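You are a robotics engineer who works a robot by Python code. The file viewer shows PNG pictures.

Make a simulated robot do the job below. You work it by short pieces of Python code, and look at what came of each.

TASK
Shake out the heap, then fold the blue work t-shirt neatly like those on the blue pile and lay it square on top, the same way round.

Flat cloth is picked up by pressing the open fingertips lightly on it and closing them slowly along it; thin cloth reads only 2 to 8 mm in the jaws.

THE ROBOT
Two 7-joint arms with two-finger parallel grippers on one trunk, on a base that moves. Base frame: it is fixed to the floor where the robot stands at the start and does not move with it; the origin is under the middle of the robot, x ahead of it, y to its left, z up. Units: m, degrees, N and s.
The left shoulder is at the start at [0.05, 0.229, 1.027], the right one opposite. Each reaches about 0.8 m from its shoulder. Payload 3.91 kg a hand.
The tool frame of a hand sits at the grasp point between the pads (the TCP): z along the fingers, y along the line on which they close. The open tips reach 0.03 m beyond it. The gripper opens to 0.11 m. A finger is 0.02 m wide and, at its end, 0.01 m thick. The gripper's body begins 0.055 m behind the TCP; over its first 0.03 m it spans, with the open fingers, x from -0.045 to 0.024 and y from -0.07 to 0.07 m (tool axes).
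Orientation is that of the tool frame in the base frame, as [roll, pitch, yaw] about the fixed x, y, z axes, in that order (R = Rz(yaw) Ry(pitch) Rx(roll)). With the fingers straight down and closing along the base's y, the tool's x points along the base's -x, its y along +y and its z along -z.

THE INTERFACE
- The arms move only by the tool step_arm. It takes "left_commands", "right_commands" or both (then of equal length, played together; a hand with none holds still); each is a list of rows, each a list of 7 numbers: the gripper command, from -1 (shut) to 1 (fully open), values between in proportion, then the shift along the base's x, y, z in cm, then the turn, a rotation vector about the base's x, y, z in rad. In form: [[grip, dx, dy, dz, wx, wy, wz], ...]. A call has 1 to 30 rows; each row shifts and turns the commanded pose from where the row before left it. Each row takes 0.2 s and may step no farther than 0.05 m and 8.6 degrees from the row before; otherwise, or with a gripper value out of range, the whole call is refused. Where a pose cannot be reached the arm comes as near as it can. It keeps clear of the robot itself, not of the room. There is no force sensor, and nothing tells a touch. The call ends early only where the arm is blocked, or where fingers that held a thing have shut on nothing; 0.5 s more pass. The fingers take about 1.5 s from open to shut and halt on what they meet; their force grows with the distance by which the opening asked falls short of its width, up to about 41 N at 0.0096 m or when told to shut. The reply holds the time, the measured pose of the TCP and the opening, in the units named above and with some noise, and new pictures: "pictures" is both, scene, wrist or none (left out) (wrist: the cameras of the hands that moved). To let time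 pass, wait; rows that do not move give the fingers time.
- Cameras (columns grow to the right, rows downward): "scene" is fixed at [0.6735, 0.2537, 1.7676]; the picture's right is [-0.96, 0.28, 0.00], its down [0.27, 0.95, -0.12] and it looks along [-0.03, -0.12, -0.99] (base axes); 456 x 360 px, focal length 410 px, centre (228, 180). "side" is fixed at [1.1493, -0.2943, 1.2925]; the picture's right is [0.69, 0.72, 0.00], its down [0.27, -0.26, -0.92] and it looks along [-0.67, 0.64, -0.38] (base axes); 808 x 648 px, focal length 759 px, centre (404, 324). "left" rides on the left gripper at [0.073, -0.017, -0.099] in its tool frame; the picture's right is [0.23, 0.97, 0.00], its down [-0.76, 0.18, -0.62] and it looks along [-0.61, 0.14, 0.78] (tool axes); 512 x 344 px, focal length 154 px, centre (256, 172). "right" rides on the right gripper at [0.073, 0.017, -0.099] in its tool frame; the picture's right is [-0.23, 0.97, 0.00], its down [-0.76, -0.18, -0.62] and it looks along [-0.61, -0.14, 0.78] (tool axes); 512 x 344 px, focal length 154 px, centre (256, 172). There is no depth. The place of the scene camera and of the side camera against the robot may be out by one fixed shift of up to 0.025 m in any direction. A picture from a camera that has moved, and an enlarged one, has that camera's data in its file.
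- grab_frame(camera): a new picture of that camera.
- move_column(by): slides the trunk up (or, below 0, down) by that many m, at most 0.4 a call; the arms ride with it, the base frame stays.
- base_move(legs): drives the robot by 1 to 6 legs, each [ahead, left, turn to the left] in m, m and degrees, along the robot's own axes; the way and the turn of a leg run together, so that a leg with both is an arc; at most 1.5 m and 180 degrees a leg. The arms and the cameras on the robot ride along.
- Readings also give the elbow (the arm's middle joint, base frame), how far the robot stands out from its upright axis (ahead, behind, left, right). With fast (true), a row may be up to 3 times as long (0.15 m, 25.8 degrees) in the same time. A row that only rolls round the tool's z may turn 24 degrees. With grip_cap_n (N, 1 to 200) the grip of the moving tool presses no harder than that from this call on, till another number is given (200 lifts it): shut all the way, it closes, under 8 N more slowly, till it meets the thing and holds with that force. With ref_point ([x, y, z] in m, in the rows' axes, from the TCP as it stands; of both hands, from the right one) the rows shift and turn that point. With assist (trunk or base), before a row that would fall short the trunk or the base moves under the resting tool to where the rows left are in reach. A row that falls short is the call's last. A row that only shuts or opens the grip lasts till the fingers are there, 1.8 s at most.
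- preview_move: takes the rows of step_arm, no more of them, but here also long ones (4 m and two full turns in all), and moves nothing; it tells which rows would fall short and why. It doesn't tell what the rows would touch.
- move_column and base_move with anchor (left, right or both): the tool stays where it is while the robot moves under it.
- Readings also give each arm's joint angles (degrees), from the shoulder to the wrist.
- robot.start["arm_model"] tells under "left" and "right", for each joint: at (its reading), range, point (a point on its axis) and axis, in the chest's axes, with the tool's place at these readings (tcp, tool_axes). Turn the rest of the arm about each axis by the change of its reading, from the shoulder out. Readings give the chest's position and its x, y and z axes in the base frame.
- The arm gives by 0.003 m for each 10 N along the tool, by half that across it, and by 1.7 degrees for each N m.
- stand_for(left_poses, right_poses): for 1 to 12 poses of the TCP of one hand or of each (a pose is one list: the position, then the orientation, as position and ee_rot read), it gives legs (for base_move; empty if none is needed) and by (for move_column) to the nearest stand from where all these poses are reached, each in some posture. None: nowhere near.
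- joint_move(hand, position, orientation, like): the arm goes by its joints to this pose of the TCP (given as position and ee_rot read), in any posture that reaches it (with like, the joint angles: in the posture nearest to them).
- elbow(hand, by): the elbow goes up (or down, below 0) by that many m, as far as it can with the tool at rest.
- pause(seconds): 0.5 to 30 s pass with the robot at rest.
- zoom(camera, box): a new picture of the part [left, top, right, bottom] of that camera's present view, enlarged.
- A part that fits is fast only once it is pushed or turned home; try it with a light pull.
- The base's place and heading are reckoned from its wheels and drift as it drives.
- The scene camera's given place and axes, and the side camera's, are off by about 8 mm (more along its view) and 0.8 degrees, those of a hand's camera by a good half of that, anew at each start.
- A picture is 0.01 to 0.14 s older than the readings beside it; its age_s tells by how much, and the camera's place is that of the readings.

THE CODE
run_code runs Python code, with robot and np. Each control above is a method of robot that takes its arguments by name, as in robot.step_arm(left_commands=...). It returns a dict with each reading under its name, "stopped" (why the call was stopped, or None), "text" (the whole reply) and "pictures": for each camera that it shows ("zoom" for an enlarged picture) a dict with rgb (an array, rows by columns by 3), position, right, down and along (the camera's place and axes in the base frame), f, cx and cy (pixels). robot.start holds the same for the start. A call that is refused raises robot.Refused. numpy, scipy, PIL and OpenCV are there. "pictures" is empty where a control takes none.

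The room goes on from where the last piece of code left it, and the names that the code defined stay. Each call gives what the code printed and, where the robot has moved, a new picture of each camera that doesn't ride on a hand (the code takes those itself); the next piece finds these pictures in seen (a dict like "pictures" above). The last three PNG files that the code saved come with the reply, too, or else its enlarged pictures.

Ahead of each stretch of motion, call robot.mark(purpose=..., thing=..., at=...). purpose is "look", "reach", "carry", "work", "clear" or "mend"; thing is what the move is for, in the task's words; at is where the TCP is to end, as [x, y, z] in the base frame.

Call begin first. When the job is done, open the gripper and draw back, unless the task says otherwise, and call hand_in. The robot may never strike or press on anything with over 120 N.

Request:
begin()

```text
The code runs in /workdir/runs/start0.
clock: 0.0
left_position: [0.3531, 0.3554, 1.1214]
left_ee_rot: [179.8, 0.4, -179.9]
left_opening: 0.11
left_joint angles: [-3.5, 130.6, 27.5, 97.2, 133.9, -102.0, 23.7]
left_elbow: [0.08, 0.4581, 1.2338]
right_position: [0.3552, -0.0089, 1.1046]
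right_ee_rot: [-179.7, 0.2, -179.8]
right_opening: 0.11
right_joint angles: [136.3, 15.0, -96.3, 89.4, -45.6, 96.9, -105.7]
right_elbow: [0.2619, -0.2899, 1.2449]
trunk travel left (down, up): [-0.247, 0.256]
robot x, y, heading: [0.0017, -0.0011, -0.1]
stands out: [0.4, 0.3, 0.53, 0.35]
chest position: [-0.0001, -0.0, 1.0268]
chest axes: [[1.0, 0.0, 0.0], [0.0, 1.0, 0.0], [0.0, 0.0, 1.0]]
at 0 s; pictures: scene, side
```

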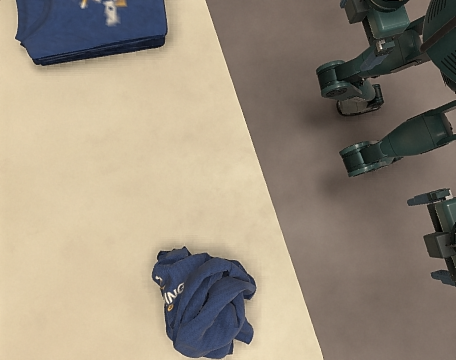

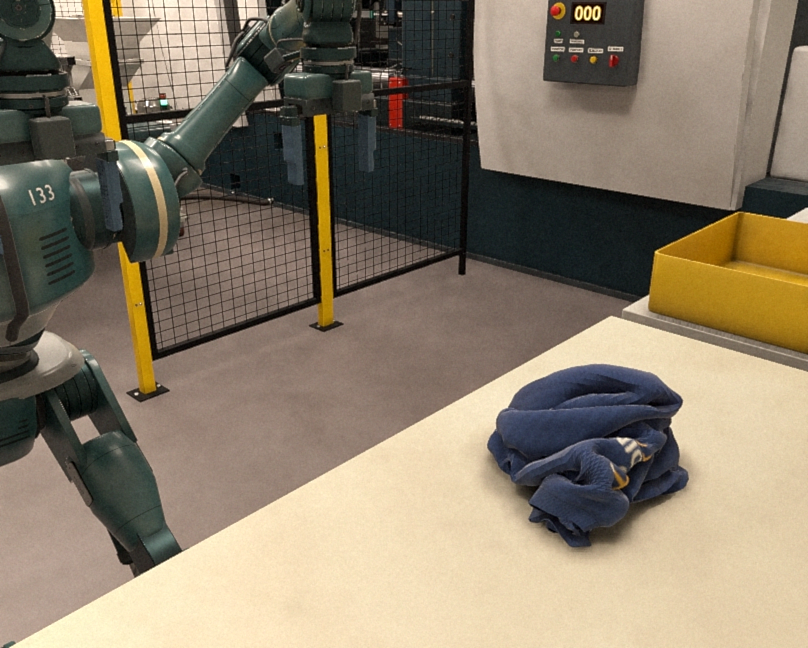

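```python
import numpy as np, cv2, json
from PIL import Image
print(robot.start.keys())
print(robot.start['text'])
def save(p,name,scale=1):
    im=Image.fromarray(np.asarray(p['rgb']).astype(np.uint8))
    if scale!=1: im=im.resize((int(im.width*scale),int(im.height*scale)),Image.LANCZOS)
    im.save(name)
P={}
for c in ['left','right','scene','side']:
    r=robot.grab_frame(camera=c)
    P[c]=r['pictures'][c]
    print(c,{k:v for k,v in P[c].items() if k!='rgb'})
save(P['left'],'l.png',2);save(P['right'],'r.png',2);save(P['scene'],'s.png',2.5)
print(json.dumps(robot.start['arm_model']))
```

```text
dict_keys(['stopped', 'text', 'clock', 'left_position', 'left_ee_rot', 'left_opening', 'left_joint angles', 'left_elbow', 'right_position', 'right_ee_rot', 'right_opening', 'right_joint angles', 'right_elbow', 'trunk travel left (down, up)', 'robot x, y, heading', 'stands out', 'chest position', 'chest axes', 'pictures', 'arm_model'])
clock: 0.0
left_position: [0.3531, 0.3554, 1.1214]
left_ee_rot: [179.8, 0.4, -179.9]
left_opening: 0.11
left_joint angles: [-3.5, 130.6, 27.5, 97.2, 133.9, -102.0, 23.7]
left_elbow: [0.08, 0.4581, 1.2338]
right_position: [0.3552, -0.0089, 1.1046]
right_ee_rot: [-179.7, 0.2, -179.8]
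right_opening: 0.11
right_joint angles: [136.3, 15.0, -96.3, 89.4, -45.6, 96.9, -105.7]
right_elbow: [0.2619, -0.2899, 1.2449]
trunk travel left (down, up): [-0.247, 0.256]
robot x, y, heading: [0.0017, -0.0011, -0.1]
stands out: [0.4, 0.3, 0.53, 0.35]
chest position: [-0.0001, -0.0, 1.0268]
chest axes: [[1.0, 0.0, 0.0], [0.0, 1.0, 0.0], [0.0, 0.0, 1.0]]
left {'position': array([0.2794, 0.3381, 1.2192]), 'right': array([-0.2281,  0.9736,  0.0011]), 'down': array([0.757 , 0.1767, 0.6291]), 'along': array([ 0.6123,  0.1443, -0.7774]), 'f': 153.9, 'cx': 256.0, 'cy': 172.0, 'age_s': 0.126}
right {'position': array([0.2816, 0.0078, 1.2034]), 'right': array([ 0.2238,  0.9747, -0.0044]), 'down': array([ 0.7601, -0.1717,  0.6267]), 'along': array([ 0.6101, -0.1436, -0.7792]), 'f': 153.9, 'cx': 256.0, 'cy': 172.0, 'age_s': 0.1}
scene {'position': array([0.6735, 0.2537, 1.7676]), 'right': array([-0.9611,  0.2762,  0.    ]), 'down': array([ 0.2741,  0.9537, -0.124 ]), 'along': array([-0.0343, -0.1192, -0.9923]), 'f': 410.0, 'cx': 228.0, 'cy': 180.0, 'age_s': 0.121}
side {'position': array([ 1.1493, -0.2943,  1.2925]), 'right': array([0.6946, 0.7194, 0.    ]), 'down': array([ 0.2736, -0.2642, -0.9248]), 'along': array([-0.6653,  0.6424, -0.3804]), 'f': 758.7, 'cx': 404.0, 'cy': 324.0, 'age_s': 0.123}
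{"left": {"at": [-3.46, 130.6, 27.52, 97.15, 133.86, -102.04, 23.7], "range": [[-66.0, 170.0], [-23.0, 147.0], [-147.0, 147.0], [2.0, 144.0], [-164.0, 164.0], [-115.0, 115.0], [-172.0, 172.0]], "point": [[0.05, 0.1646, 0.0], [0.05, 0.229, 0.0], [0.0537, 0.2996, 0.0604], [0.0803, 0.4584, 0.2073], [0.1692, 0.435, 0.2414], [0.3517, 0.3548, 0.285], [0.3521, 0.355, 0.23]], "axis": [[0.0, -1.0, 0.0], [0.9982, 0.0, -0.0603], [-0.0393, -0.7593, -0.6496], [0.4207, 0.5771, -0.7], [-0.8944, 0.3929, -0.2135], [-0.4009, -0.9161, -0.0063], [-0.0072, -0.0038, 1.0]], "slides": [false, false, false, false, false, false, false], "tcp": [0.353, 0.3555, 0.095], "tool_axes": [[-1.0, -0.0011, -0.0072], [-0.0011, 1.0, 0.0038], [0.0072, 0.0038, -1.0]]}, "right": {"at": [136.33, 14.97, -96.34, 89.36, -45.64, 96.92, -105.69], "range": [[-66.0, 170.0], [-23.0, 147.0], [-147.0, 147.0], [2.0, 144.0], [-164.0, 164.0], [-115.0, 115.0], [-172.0, 172.0]], "point": [[0.05, -0.1646, 0.0], [0.05, -0.229, 0.0], [0.112, -0.253, 0.065], [0.2619, -0.2899, 0.2188], [0.3006, -0.2034, 0.244], [0.3546, -0.0081, 0.2679], [0.3548, -0.0083, 0.2129]], "axis": [[0.0, -1.0, 0.0], [0.7234, 0.0, -0.6904], [0.667, -0.2583, 0.6988], [-0.6993, 0.1067, 0.7069], [0.2646, 0.9572, 0.1172], [-0.9637, 0.2669, -0.0045], [0.0035, -0.0044, -1.0]], "slides": [false, false, false, false, false, false, false], "tcp": [0.3552, -0.0089, 0.0779], "tool_axes": [[-1.0, -0.0037, -0.0035], [-0.0036, 1.0, -0.0044], [0.0035, -0.0044, -1.0]]}}
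at 0 s; pictures: l.png, r.png, s.png
```

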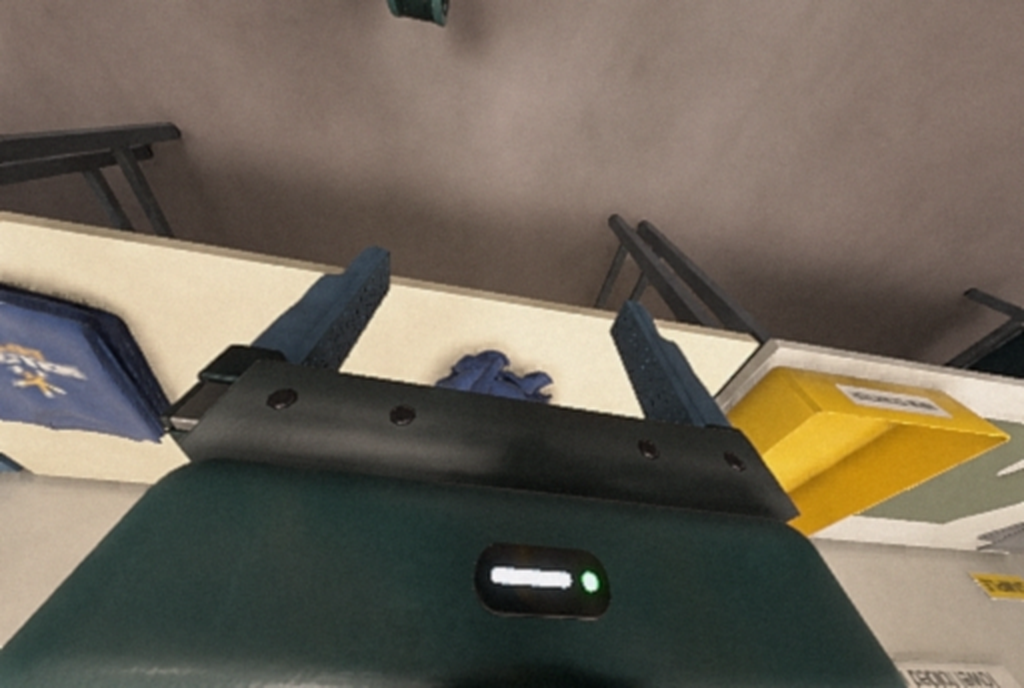

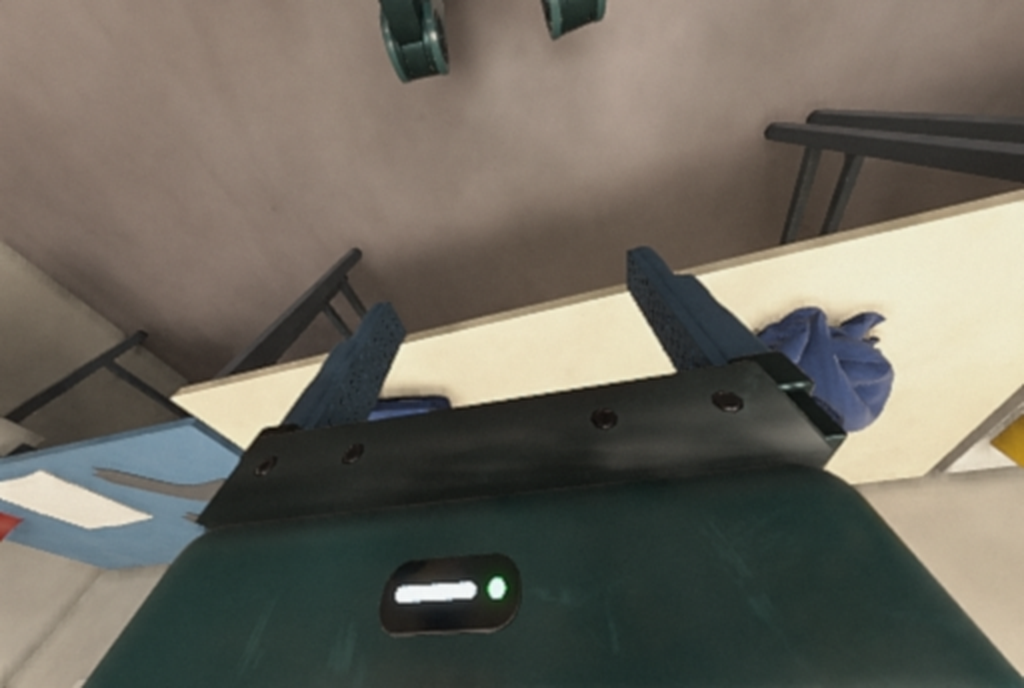

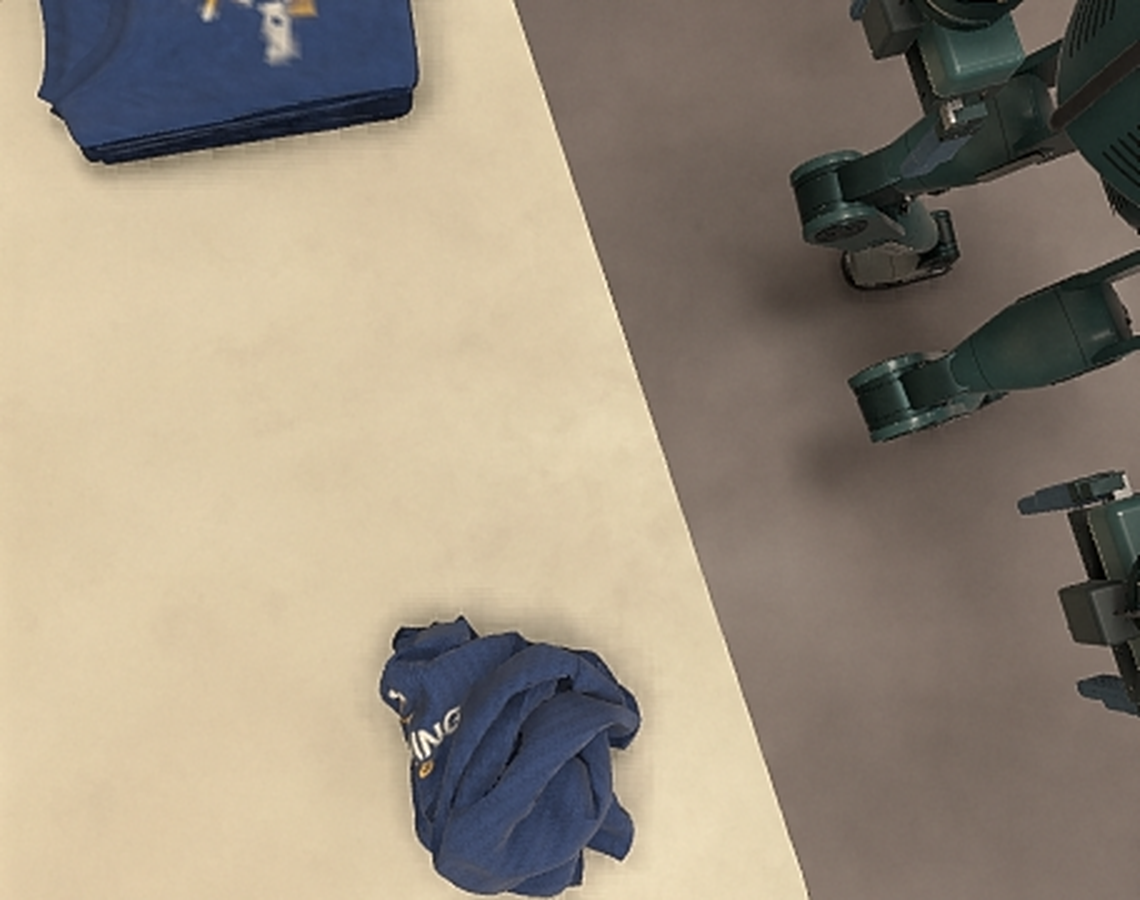

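```python
z1=robot.zoom(camera='scene',box=[135,230,275,360])['pictures']['zoom']
z2=robot.zoom(camera='scene',box=[0,0,190,100])['pictures']['zoom']
z3=robot.zoom(camera='side',box=[460,340,720,570])['pictures']['zoom']
for z,n in zip([z1,z2,z3],'abc'):
    print(z['rgb'].shape,{k:v for k,v in z.items() if k!='rgb'}); save(z,n+'.png')
```

```text
(360, 456, 3) {'position': array([0.6735, 0.2537, 1.7676]), 'right': array([-0.9611,  0.2762,  0.    ]), 'down': array([ 0.2741,  0.9537, -0.124 ]), 'along': array([-0.0343, -0.1192, -0.9923]), 'f': 1135.5, 'cx': 291.7, 'cy': -138.5, 'age_s': 0.121}
(360, 456, 3) {'position': array([0.6735, 0.2537, 1.7676]), 'right': array([-0.9611,  0.2762,  0.    ]), 'down': array([ 0.2741,  0.9537, -0.124 ]), 'along': array([-0.0343, -0.1192, -0.9923]), 'f': 984.1, 'cx': 547.2, 'cy': 432.0, 'age_s': 0.121}
(648, 808, 3) {'position': array([ 1.1493, -0.2943,  1.2925]), 'right': array([0.6946, 0.7194, 0.    ]), 'down': array([ 0.2736, -0.2642, -0.9248]), 'along': array([-0.6653,  0.6424, -0.3804]), 'f': 2137.5, 'cx': -120.0, 'cy': -45.1, 'age_s': 0.123}
at 0 s; pictures: a.png, b.png, c.png
```

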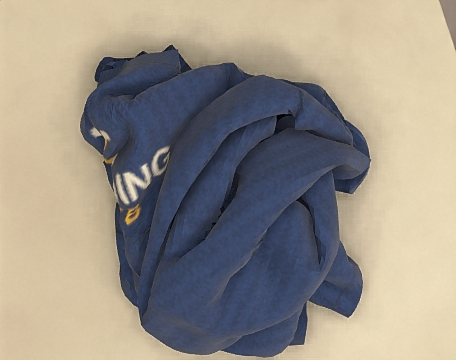

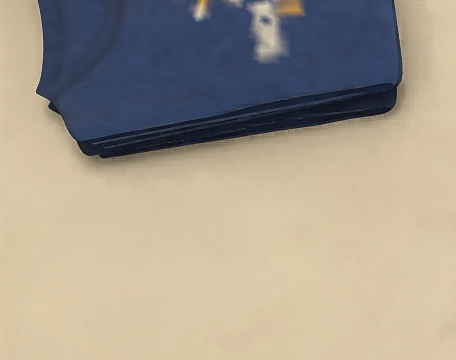

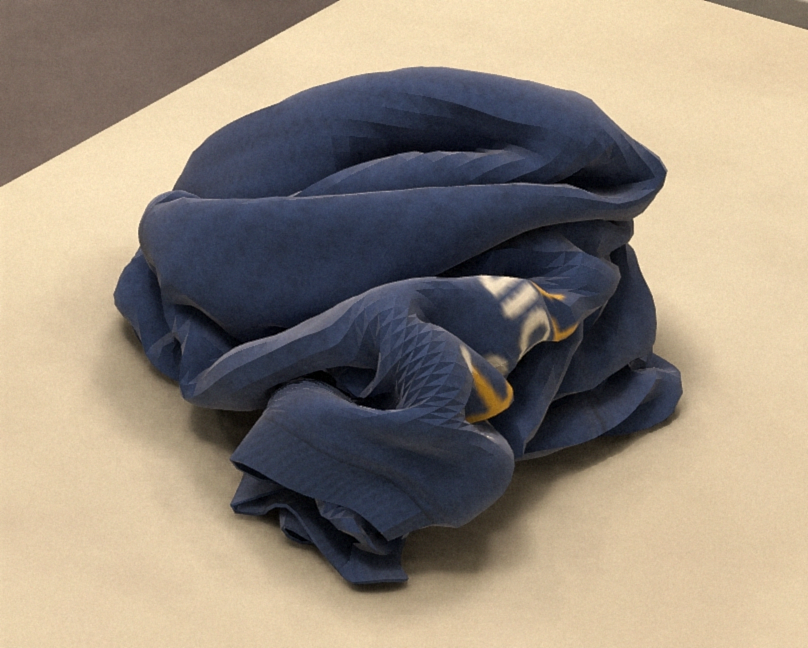

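```python
def ray(p,u,v):
    d=np.array(p['along'])+np.array(p['right'])*(u-p['cx'])/p['f']+np.array(p['down'])*(v-p['cy'])/p['f']
    return np.array(p['position']),d/np.linalg.norm(d)
def onz(p,u,v,z):
    o,d=ray(p,u,v); return o+d*(z-o[2])/d[2]
def proj(p,X):
    q=np.asarray(X)-np.array(p['position'])
    a=q@np.array(p['along'])
    return np.stack([p['cx']+p['f']*(q@np.array(p['right']))/a,p['cy']+p['f']*(q@np.array(p['down']))/a],-1)
def tri(*obs):
    A=np.zeros((3,3));b=np.zeros(3);R=[]
    for p,u,v in obs:
        o,d=ray(p,u,v);M=np.eye(3)-np.outer(d,d);A+=M;b+=M@o;R.append((o,M))
    X=np.linalg.solve(A,b)
    return X,[round(float(np.linalg.norm(M@(X-o))),4) for o,M in R]
np.set_printoptions(precision=4,suppress=True)
print(tri((z1,172,46),(z3,233,512)))
print(tri((z1,97,80),(z3,406,582)))
print(tri((z1,110,160),(z3,500,400)))
print(tri((z1,133,215),(z3,563,330)))
for z in [0.7,0.75,0.8,0.85,0.9]:
    print(z)
    print(' scene',onz(P['scene'],206,0,z),onz(P['scene'],323,359,z))
    print(' side',onz(P['side'],20,642,z),onz(P['side'],612,317,z),onz(P['side'],807,371,z))
    print(' left',onz(P['left'],0,219/2,z),onz(P['left'],757/2,343/2,z))
    print(' right',onz(P['right'],172/2,398/2,z),onz(P['right'],1023/2,190/2,z))
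```

```text
(array([0.7752, 0.2564, 0.802 ]), [0.0059, 0.0059])
(array([0.8426, 0.2665, 0.8037]), [0.0057, 0.0057])
(array([0.8391, 0.3279, 0.849 ]), [0.0072, 0.0072])
(array([0.8338, 0.3743, 0.8556]), [0.0043, 0.0043])
0.7
 scene [ 0.5562 -0.3755  0.7   ] [0.5334 0.6222 0.7   ]
 side [ 0.4533 -0.165   0.7   ] [0.3887 1.0474 0.7   ] [0.7711 1.0704 0.7   ]
 left [ 0.6228 -0.4381  0.7   ] [0.565  0.9507 0.7   ]
 right [ 0.6576 -0.9396  0.7   ] [0.5568 0.7219 0.7   ]
0.75
 scene [ 0.5617 -0.346   0.75  ] [0.54   0.6049 0.75  ]
 side [ 0.512  -0.1759  0.75  ] [0.4528 0.9341 0.75  ] [0.803  0.9553 0.75  ]
 left [ 0.5897 -0.3634  0.75  ] [0.5375 0.8917 0.75  ]
 right [ 0.6202 -0.8455  0.75  ] [0.5295 0.651  0.75  ]
0.8
 scene [ 0.5672 -0.3165  0.8   ] [0.5465 0.5877 0.8   ]
 side [ 0.5708 -0.1869  0.8   ] [0.517  0.8209 0.8   ] [0.8349 0.8401 0.8   ]
 left [ 0.5566 -0.2886  0.8   ] [0.51   0.8327 0.8   ]
 right [ 0.5829 -0.7514  0.8   ] [0.5021 0.58   0.8   ]
0.85
 scene [ 0.5727 -0.2871  0.85  ] [0.5531 0.5704 0.85  ]
 side [ 0.6295 -0.1978  0.85  ] [0.5812 0.7077 0.85  ] [0.8668 0.7249 0.85  ]
 left [ 0.5236 -0.2139  0.85  ] [0.4825 0.7737 0.85  ]
 right [ 0.5456 -0.6573  0.85  ] [0.4748 0.5091 0.85  ]
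0.9
 scene [ 0.5782 -0.2576  0.9   ] [0.5596 0.5531 0.9   ]
 side [ 0.6882 -0.2087  0.9   ] [0.6454 0.5945 0.9   ] [0.8987 0.6098 0.9   ]
 left [ 0.4905 -0.1391  0.9   ] [0.455  0.7147 0.9   ]
 right [ 0.5082 -0.5632  0.9   ] [0.4475 0.4382 0.9   ]
at 0 s; pictures: none, as the robot has not moved
```

```python
def ortho(p,z,xr=(0.4,1.4),yr=(-0.9,1.0),res=0.002,grid=True):
    # image: up=+x, left=+y (robot's view)
    xs=np.arange(xr[1],xr[0],-res); ys=np.arange(yr[1],yr[0],-res)
    X,Y=np.meshgrid(xs,ys,indexing='ij')
    W=np.stack([X,Y,np.full_like(X,z)],-1)
    uv=proj(p,W).astype(np.float32)
    a=(W-np.array(p['position']))@np.array(p['along'])
    uv[a<0.01]=-10
    im=cv2.remap(np.asarray(p['rgb']).astype(np.uint8),uv[...,0]-0.5,uv[...,1]-0.5,cv2.INTER_CUBIC)
    if grid:
        ov=im.copy()
        for x in np.arange(np.ceil(xr[0]*10-1e-6)/10,xr[1],0.1):
            r=int(round((xr[1]-x)/res)); cv2.line(ov,(0,r),(im.shape[1],r),(255,0,0),1)
        for y in np.arange(np.ceil(yr[0]*10-1e-6)/10,yr[1],0.1):
            c=int(round((yr[1]-y)/res)); cv2.line(ov,(c,0),(c,im.shape[0]),(255,0,0),1)
        im=cv2.addWeighted(im,0.7,ov,0.3,0)
        for x in np.arange(np.ceil(xr[0]*10-1e-6)/10,xr[1],0.1):
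            r=int(round((xr[1]-x)/res)); cv2.putText(im,'%.1f'%x,(2,r-2),0,0.4,(255,0,0),1)
        for y in np.arange(np.ceil(yr[0]*10-1e-6)/10,yr[1],0.1):
            c=int(round((yr[1]-y)/res)); cv2.putText(im,'%.1f'%y,(c+2,12),0,0.4,(255,0,0),1)
    return im
def sv(im,n): Image.fromarray(im).save(n)
sv(ortho(P['scene'],0.79),'a.png');sv(ortho(P['left'],0.79,xr=(0.4,1.6)),'b.png')
zz=robot.zoom(camera='left',box=[0,110,130,250])['pictures']['zoom'];save(zz,'c.png',2)
```

```text
at 0 s; pictures: a.png, b.png, c.png
```

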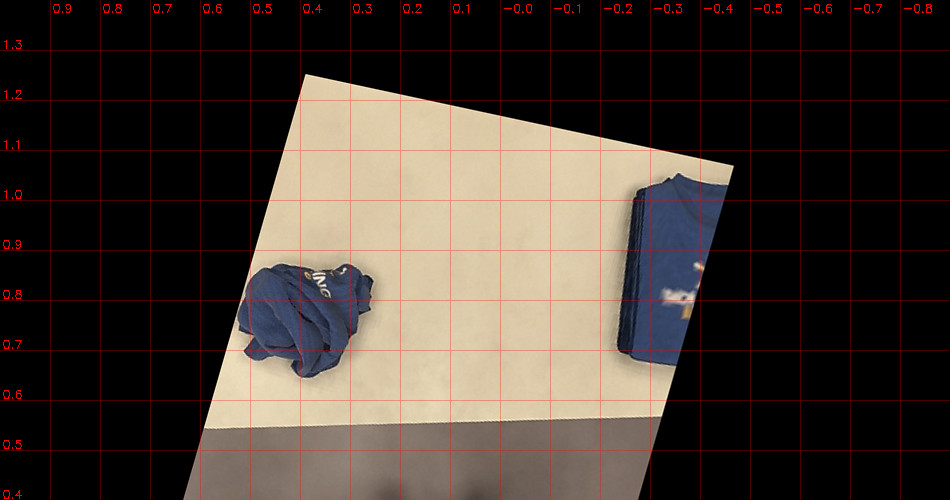

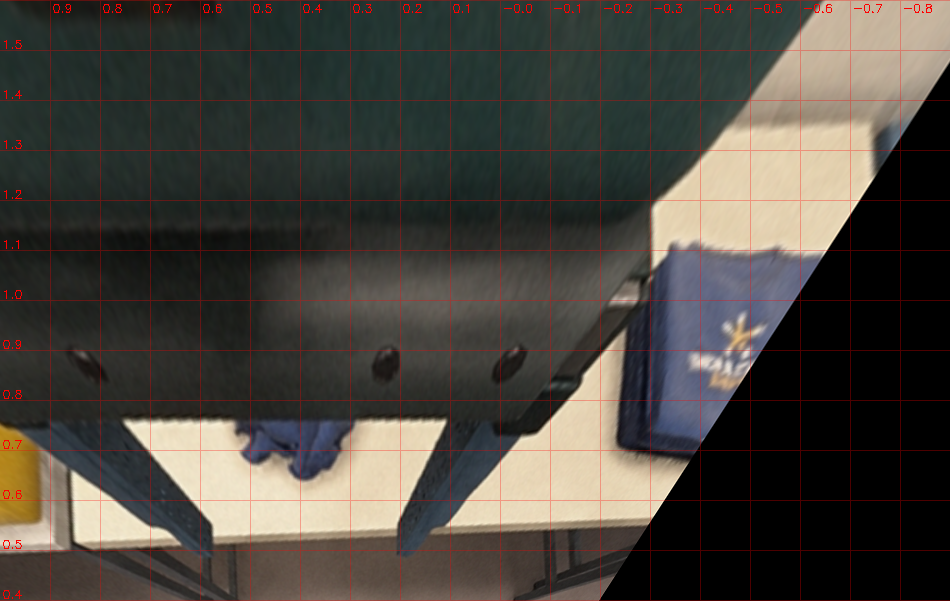

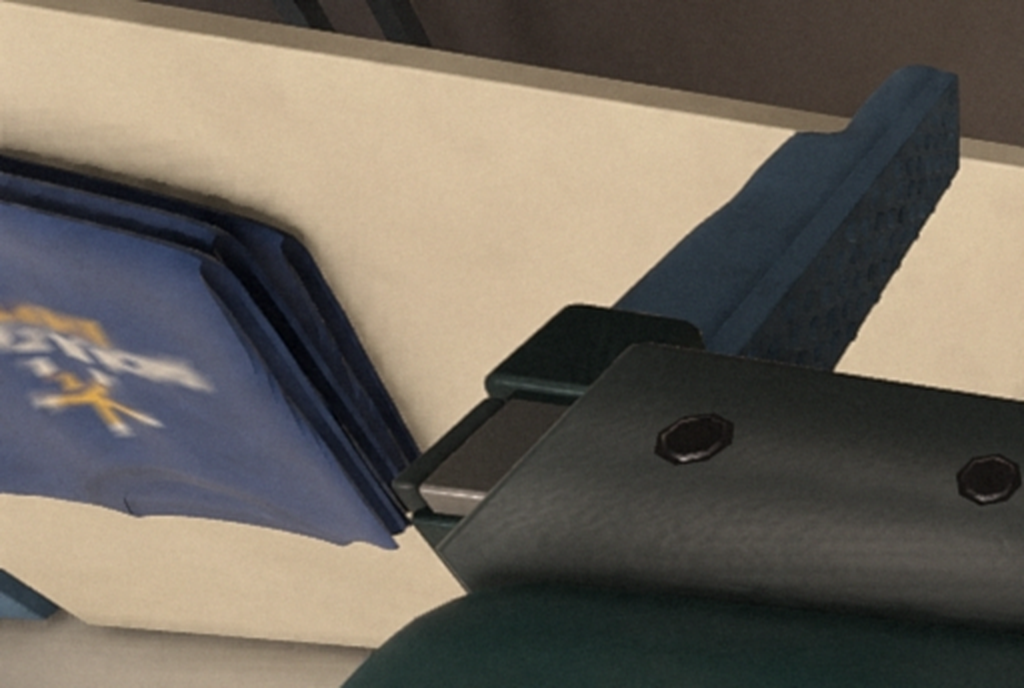

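```python
za=robot.zoom(camera='side',box=[0,100,400,620])['pictures']['zoom']
zb=robot.zoom(camera='scene',box=[280,0,456,200])['pictures']['zoom']
def drawpts(p,pts,scale=1):
    im=np.asarray(p['rgb']).astype(np.uint8).copy()
    if scale!=1: im=cv2.resize(im,None,fx=scale,fy=scale,interpolation=cv2.INTER_CUBIC)
    for X,l in pts:
        u,v=proj(p,X)*scale
        if abs(u)<1e4 and abs(v)<1e4:
            cv2.circle(im,(int(u),int(v)),2,(255,0,0),-1); cv2.putText(im,l,(int(u)+3,int(v)),0,0.35,(255,255,0),1)
    return im
pts=[([x,0,z],'%.1f,%.1f'%(x,z)) for x in [0,0.1,0.2,0.3] for z in [0.3,0.4,0.5,0.6,0.7,0.8,0.9,1.0]]
sv(drawpts(za,pts,1.5),'a.png'); save(zb,'b.png',2)
for u,v in [(615,218),(645,226)]: print(onz(P['left'],u/2,v/2,0))
for u,v in [(178,130),(150,152)]: print(onz(P['left'],u/2,v/2,0))
for u,v in [(768,132),(812,117),(357,252)]: print(onz(P['right'],u/2,v/2,0))
print(tri((P['scene'],342,160),(P['side'],165,565)))
print(tri((P['scene'],342,160),(P['right'],575/2,35/2),(P['left'],418/2,22/2)))
print(tri((P['scene'],318,75),(P['right'],420/2,75/2)))
```

```text
[0.5458 0.8069 0.    ]
[0.5471 0.9336 0.    ]
[ 0.6138 -0.6997  0.    ]
[ 0.7045 -0.8185  0.    ]
[0.5518 0.7859 0.    ]
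[0.5402 0.9092 0.    ]
[ 0.6188 -0.7199  0.    ]
(array([0.2516, 0.1132, 0.5102]), [0.0329, 0.0329])
(array([0.2193, 0.136 , 0.3668]), [0.0109, 0.0074, 0.0054])
(array([ 0.2077, -0.1822,  0.3581]), [0.0088, 0.0088])
at 0 s; pictures: a.png, b.png
```

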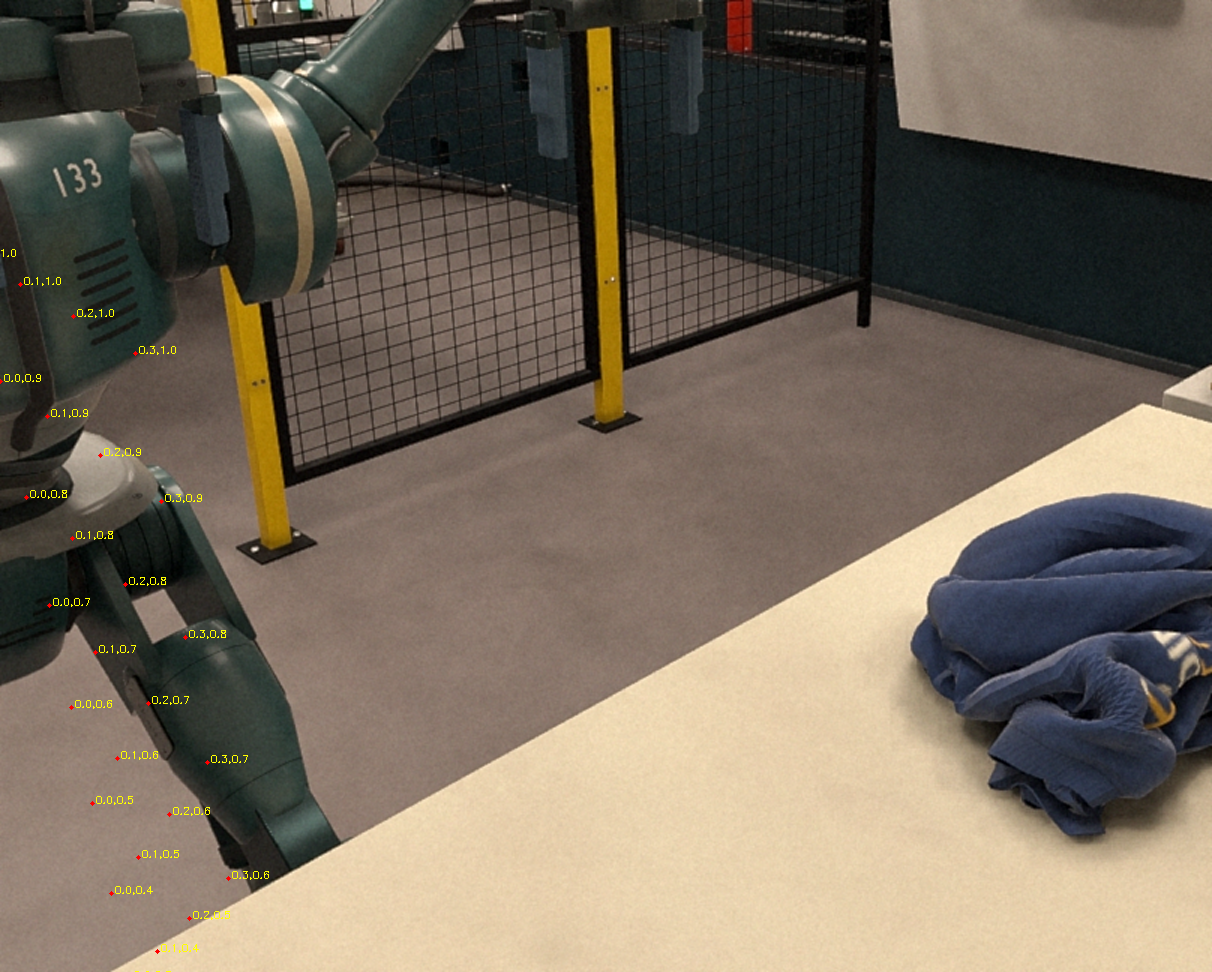

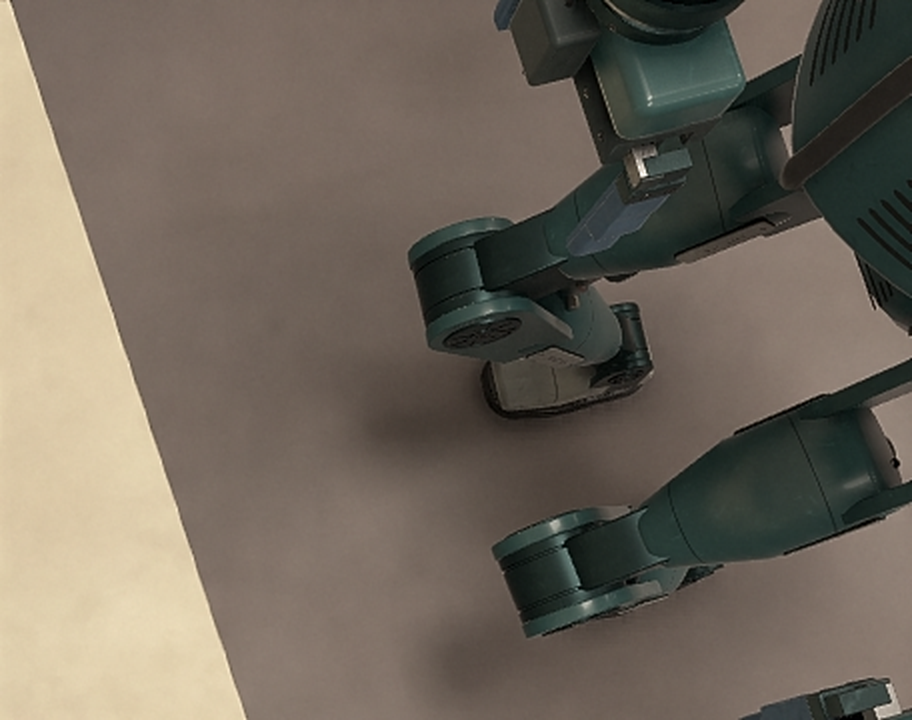

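```python
za=robot.zoom(camera='side',box=[510,440,650,555])['pictures']['zoom']
zb=robot.zoom(camera='scene',box=[145,240,221,300])['pictures']['zoom']
zc=robot.zoom(camera='right',box=[370,145,460,220])['pictures']['zoom']
def enh(p,g=0.6,scale=1):
    im=np.asarray(p['rgb']).astype(np.float32)/255
    im=np.clip((im*1.5),0,1)**g
    im=(im*255).astype(np.uint8)
    if scale!=1: im=cv2.resize(im,None,fx=scale,fy=scale,interpolation=cv2.INTER_CUBIC)
    return im
sv(enh(za,0.8,1.3),'a.png');sv(enh(zb,0.8,2),'b.png');sv(enh(zc,0.9,2),'c.png')
```

```text
at 0 s; pictures: a.png, b.png, c.png
```

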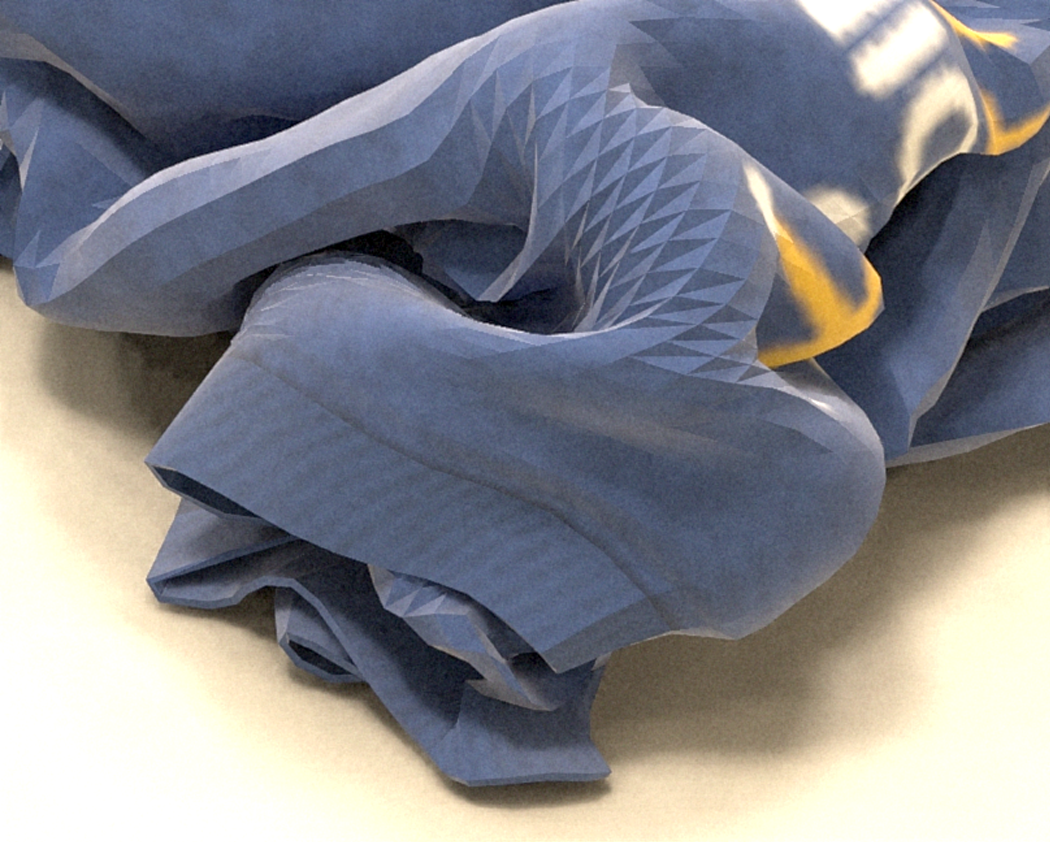

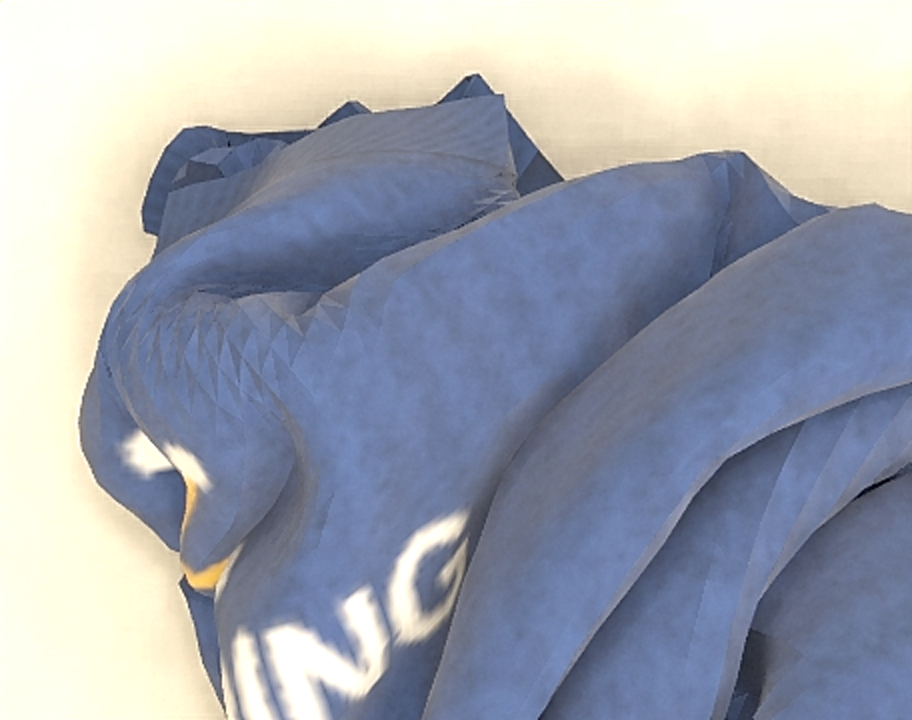

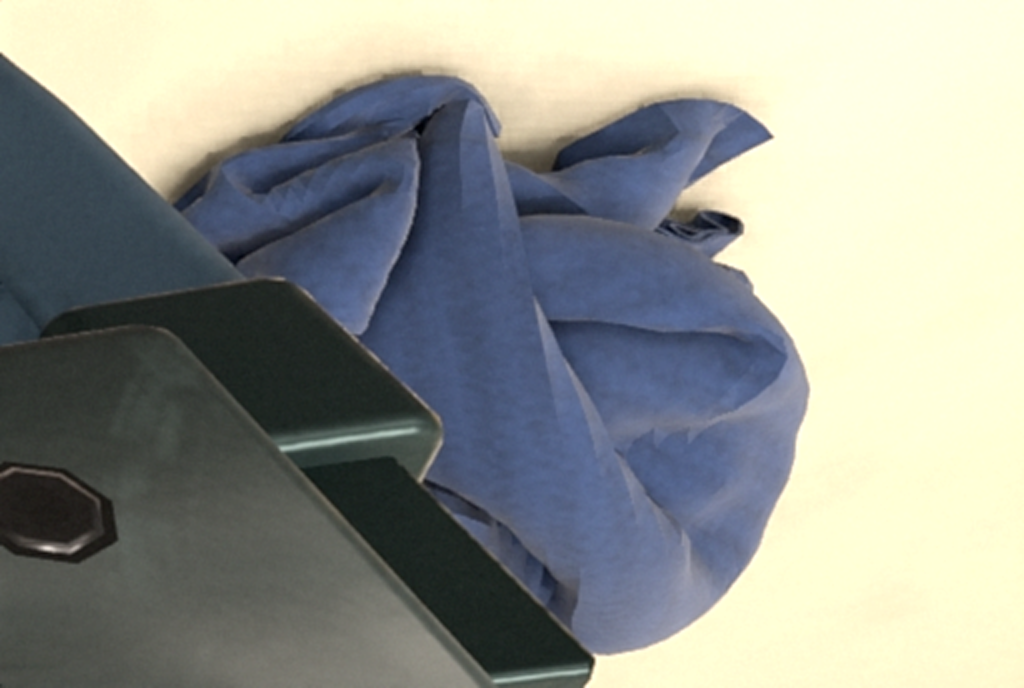

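```python
from scipy.spatial.transform import Rotation as Rot, Slerp
from scipy.optimize import least_squares
AM=robot.start['arm_model']
def fk(h,q,full=False):
    m=AM[h];R=np.eye(3);t=np.zeros(3);pts=[]
    for i in range(7):
        a=np.array(m['axis'][i]);a/=np.linalg.norm(a);p=np.array(m['point'][i])
        pts.append(R@p+t)
        Ri=Rot.from_rotvec(a*np.radians(q[i]-m['at'][i])).as_matrix()
        t=R@(p-Ri@p)+t;R=R@Ri
    T=np.array(m['tool_axes']).T
    if full: return R@np.array(m['tcp'])+t,R@T,pts
    return R@np.array(m['tcp'])+t,R@T
def RE(e): return Rot.from_euler('xyz',e,degrees=True).as_matrix()
def ER(R): return Rot.from_matrix(R).as_euler('xyz',degrees=True)
S=dict(robot.start)
def upd(r):
    for k,v in r.items():
        if k!='pictures': S[k]=v
    return r
def pose(h): return np.array(S[h+'_position']),RE(S[h+'_ee_rot'])
def tips(h):
    p,R=pose(h);o=S[h+'_opening']
    return [p+R@np.array([0,s*(o/2+0.005),0.03]) for s in (-1,1)]
for h in ['left','right']:
    p,R=fk(h,S[h+'_joint angles']);print(p+np.array(S['chest position']),ER(R))
pts=[(t,h[0]) for h in ['left','right'] for t in tips(h)]
za=robot.zoom(camera='side',box=[60,80,400,260])['pictures']['zoom']
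zb=robot.zoom(camera='scene',box=[340,170,456,300])['pictures']['zoom']
zc=robot.zoom(camera='scene',box=[320,0,430,100])['pictures']['zoom']
sv(drawpts(za,pts,1.5),'a.png');sv(drawpts(zb,pts,2),'b.png');sv(drawpts(zc,pts,2),'c.png')
```

```text
[0.3529 0.3553 1.1213] [ 179.8125    0.3495 -179.9683]
[ 0.3548 -0.0089  1.1046] [-179.798     0.1434 -179.7403]
at 0 s; pictures: a.png, b.png, c.png
```

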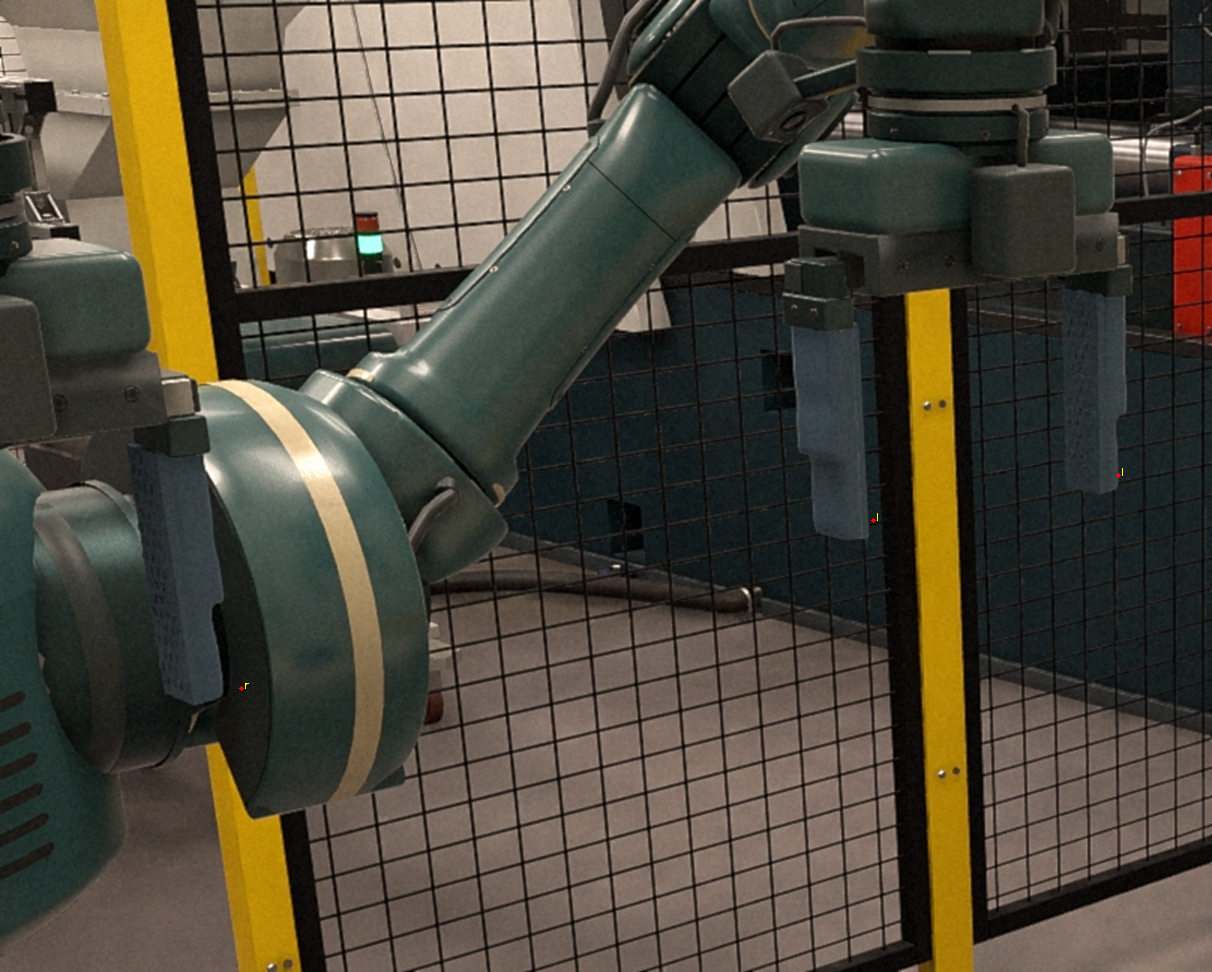

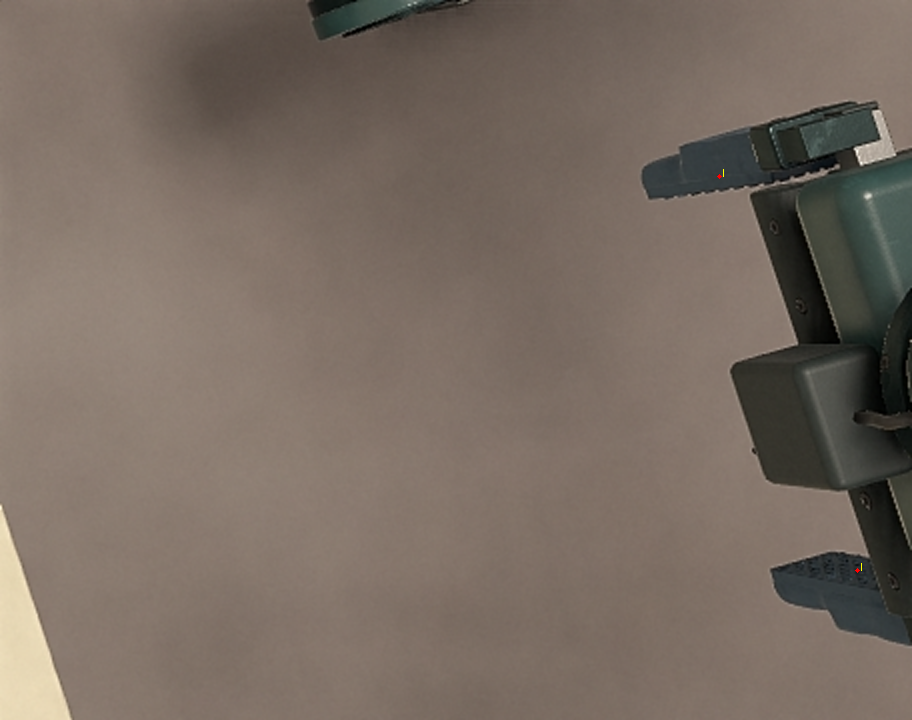

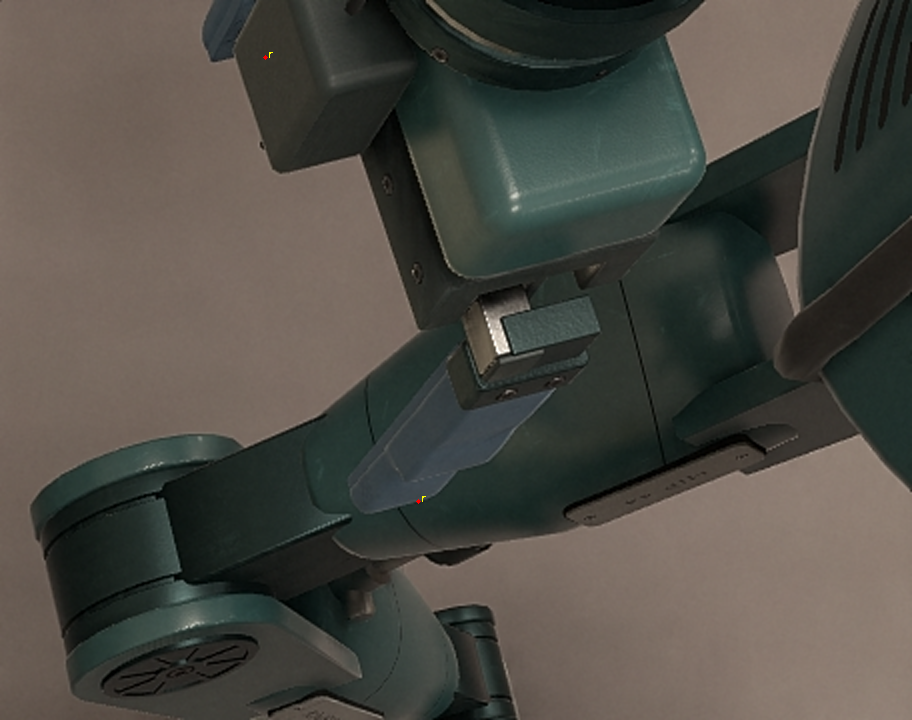

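```python
def geo(p): return {k:(np.array(v) if k in('position','right','down','along') else v) for k,v in p.items() if k!='rgb'}
tl=tips('left');tr=tips('right')
KN=[('side',geo(za),840/1.5,535/1.5,tl[0]),('side',geo(za),1092/1.5,488/1.5,tl[1]),('side',geo(za),192/1.5,697/1.5,tr[1]),
    ('scene',geo(zb),675/2,175/2,tl[0]),('scene',geo(zb),805/2,577/2,tl[1]),('scene',geo(zc),380/2,492/2,tr[1]),('scene',geo(zc),235/2,42/2,tr[0])]
# table front edge by colour
def edgepts(p,seg,n=8,w=6):
    im=np.asarray(p['rgb']).astype(float);g=im[...,0]+im[...,1]
    from scipy.ndimage import map_coordinates
    a,b=np.array(seg[0],float),np.array(seg[1],float);d=(b-a)/np.linalg.norm(b-a);nn=np.array([-d[1],d[0]])
    out=[]
    for t in np.linspace(0,1,n):
        c=a+(b-a)*t;s=np.arange(-w,w,0.1)
        v=np.mean([map_coordinates(g,[(c[1]+k*d[1]+s*nn[1])-0.5,(c[0]+k*d[0]+s*nn[0])-0.5],order=1) for k in(-2,-1,0,1,2)],0)
        hi=np.percentile(v,85)
        gr=np.abs(np.gradient(v))*(v>hi*0.72)
        gr=np.convolve(gr,np.ones(9),'same')
        out.append(c+nn*s[np.argmax(gr)])
    return np.array(out)
ED=[]
for c,seg in [('scene',[(209,10),(320,350)]),('side',[(30,637),(120,585)]),('side',[(200,542),(600,324)]),('left',[(8,111),(150,136)]),('left',[(200,143),(300,159)]),('right',[(95,197),(150,183)]),('right',[(210,171),(305,149)]),('right',[(365,133),(505,98)])]:
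    e=edgepts(P[c],seg,5,4)
    for u,v in e: ED.append((c,geo(P[c]),u,v))
zs=geo(robot.zoom(camera='side',box=[510,440,650,555])['pictures']['zoom']);zt=geo(robot.zoom(camera='scene',box=[145,240,221,300])['pictures']['zoom'])
UN=[[('side',zs,147/1.3,462/1.3),('scene',zt,502/2,95/2)],
    [('side',zs,148/1.3,580/1.3),('scene',zt,472/2,74/2)],
    [('side',zs,465/1.3,783/1.3),('scene',zt,187/2,128/2)],
    [('side',zs,610/1.3,772/1.3),('scene',zt,142/2,222/2)],
    [('side',zs,553/1.3,672/1.3),('scene',zt,165/2,192/2)],
    [('side',geo(P['side']),612,317),('left',geo(P['left']),757/2,343/2)]]
CAMS=['scene','side','left','right']
CAL=np.zeros(27)
def cor(c,p,x=None):
    x=CAL if x is None else x
    i=CAMS.index(c);dt=x[6*i:6*i+3];dr=x[6*i+3:6*i+6]
    B=np.stack([p['right'],p['down'],p['along']],1)
    U,_,Vt=np.linalg.svd(B);B=U@Vt
    B2=B@Rot.from_rotvec(dr).as_matrix()
    q=dict(p);q['position']=np.array(p['position'])+B@dt+(x[24:27] if i<2 else 0)
    q['right'],q['down'],q['along']=B2.T
    return q
def dist_res(p,u,v,X):
    o,d=ray(p,u,v);w=X-o;return w-d*(w@d)
def calib():
    X0=[tri(*[(p,u,v) for c,p,u,v in ob])[0] for ob in UN]
    def res(x):
        r=[]
        for i in range(4):
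            s=1 if i<2 else 0.55
            r+=list(x[6*i:6*i+3]/(np.array([0.005,0.005,0.008])*s));r+=list(x[6*i+3:6*i+6]/(0.009*s))
        r+=list(x[24:27]/0.012)
        for c,p,u,v,X in KN: r+=list(dist_res(cor(c,p,x),u,v,X)/0.003)
        x0,sl,h=x[27:30]
        for c,p,u,v in ED:
            q=cor(c,p,x);o,d=ray(q,u,v);n=np.cross(d,[sl,1,0]);n/=np.linalg.norm(n)
            r.append((np.array([x0,0,h])-o)@n/(0.002 if c in('scene','side') else 0.005))
        for j,ob in enumerate(UN):
            for c,p,u,v in ob: r+=list(dist_res(cor(c,p,x),u,v,x[30+3*j:33+3*j])/(0.0015 if j!=5 else 0.005))
        for f in EXTRA: r+=list(f(x))
        return np.array(r)
    s=least_squares(res,np.r_[np.zeros(27),0.55,-0.03,0.79,np.ravel(X0)],loss='soft_l1')
    cov=np.linalg.inv(s.jac.T@s.jac)
    return s,np.sqrt(np.diag(cov))
EXTRA=[]
s,sd=calib();CAL=s.x[:27].copy()
print(s.cost,s.x[:24].reshape(4,6),s.x[24:27],s.x[27:30],sd[27:30],s.x[30:].reshape(-1,3),sep='\n')
```

```text
5.677513209141863
[[ 0.0016 -0.0005  0.0034  0.0005  0.0059 -0.0184]
 [ 0.0015 -0.001   0.0004  0.0015  0.0065  0.0054]
 [ 0.0002  0.0002 -0.0005 -0.0003  0.0009 -0.0008]
 [ 0.0003  0.0012  0.0003 -0.0015  0.0001  0.003 ]]
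[-0.0066  0.0085 -0.002 ]
[ 0.55   -0.0461  0.7957]
[0.0022 0.0046 0.0032]
[[0.7579 0.2754 0.8143]
 [0.7637 0.27   0.7997]
 [0.8198 0.266  0.7981]
 [0.8325 0.2812 0.7987]
 [0.8246 0.2767 0.8134]
 [0.5137 0.8425 0.795 ]]
at 0 s; pictures: 018_zoom.png, 019_zoom.png
```

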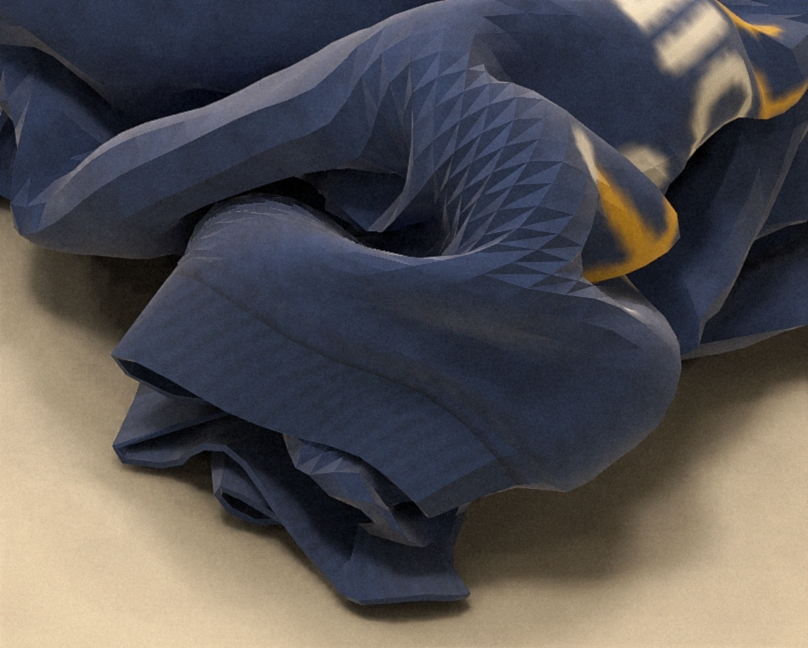

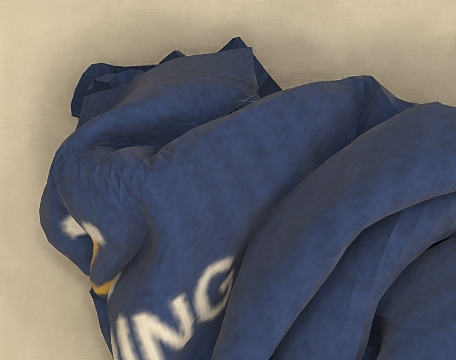

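```python
TZ=0.795
def pic(c,box=None):
    p=robot.zoom(camera=c,box=list(map(int,box)))['pictures']['zoom'] if box is not None else robot.grab_frame(camera=c)['pictures'][c]
    return cor(c,p)
def show(r):
    print('stopped:',r['stopped'],'| t',r.get('clock'))
    for h in['left','right']:
        if h+'_position' in r: print(h,r[h+'_position'],r[h+'_ee_rot'],'open',r[h+'_opening'],'q',r.get(h+'_joint angles'),'elb',r.get(h+'_elbow'))
    print('base',r.get('robot x, y, heading'),'chest',r.get('chest position'))
robot.mark(purpose='reach',thing='heap (blue work t-shirt), its collar',at=[0.796,0.284,0.83])
r=upd(robot.base_move(legs=[[0.33,0.24,2.6]]));print(r['text'])
```

```text
clock: 2.8
left_position: [0.6561, 0.6207, 1.1219]
left_ee_rot: [179.8, 0.4, -176.7]
left_opening: 0.11
left_joint angles: [-3.5, 130.6, 27.5, 97.1, 133.9, -102.1, 23.7]
left_elbow: [0.378, 0.709, 1.2341]
right_position: [0.6787, 0.257, 1.1047]
right_ee_rot: [-179.8, 0.2, -176.6]
right_opening: 0.11
right_joint angles: [136.3, 15.0, -96.3, 89.4, -45.6, 96.9, -105.7]
right_elbow: [0.6011, -0.0279, 1.245]
trunk travel left (down, up): [-0.247, 0.256]
robot x, y, heading: [0.3224, 0.2474, 3.2]
stands out: [0.4, 0.3, 0.53, 0.35]
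chest position: [0.3235, 0.2462, 1.0266]
chest axes: [[0.9984, 0.0557, 0.0003], [-0.0557, 0.9984, 0.0003], [-0.0002, -0.0003, 1.0]]
at 3 s; pictures: scene, side
```

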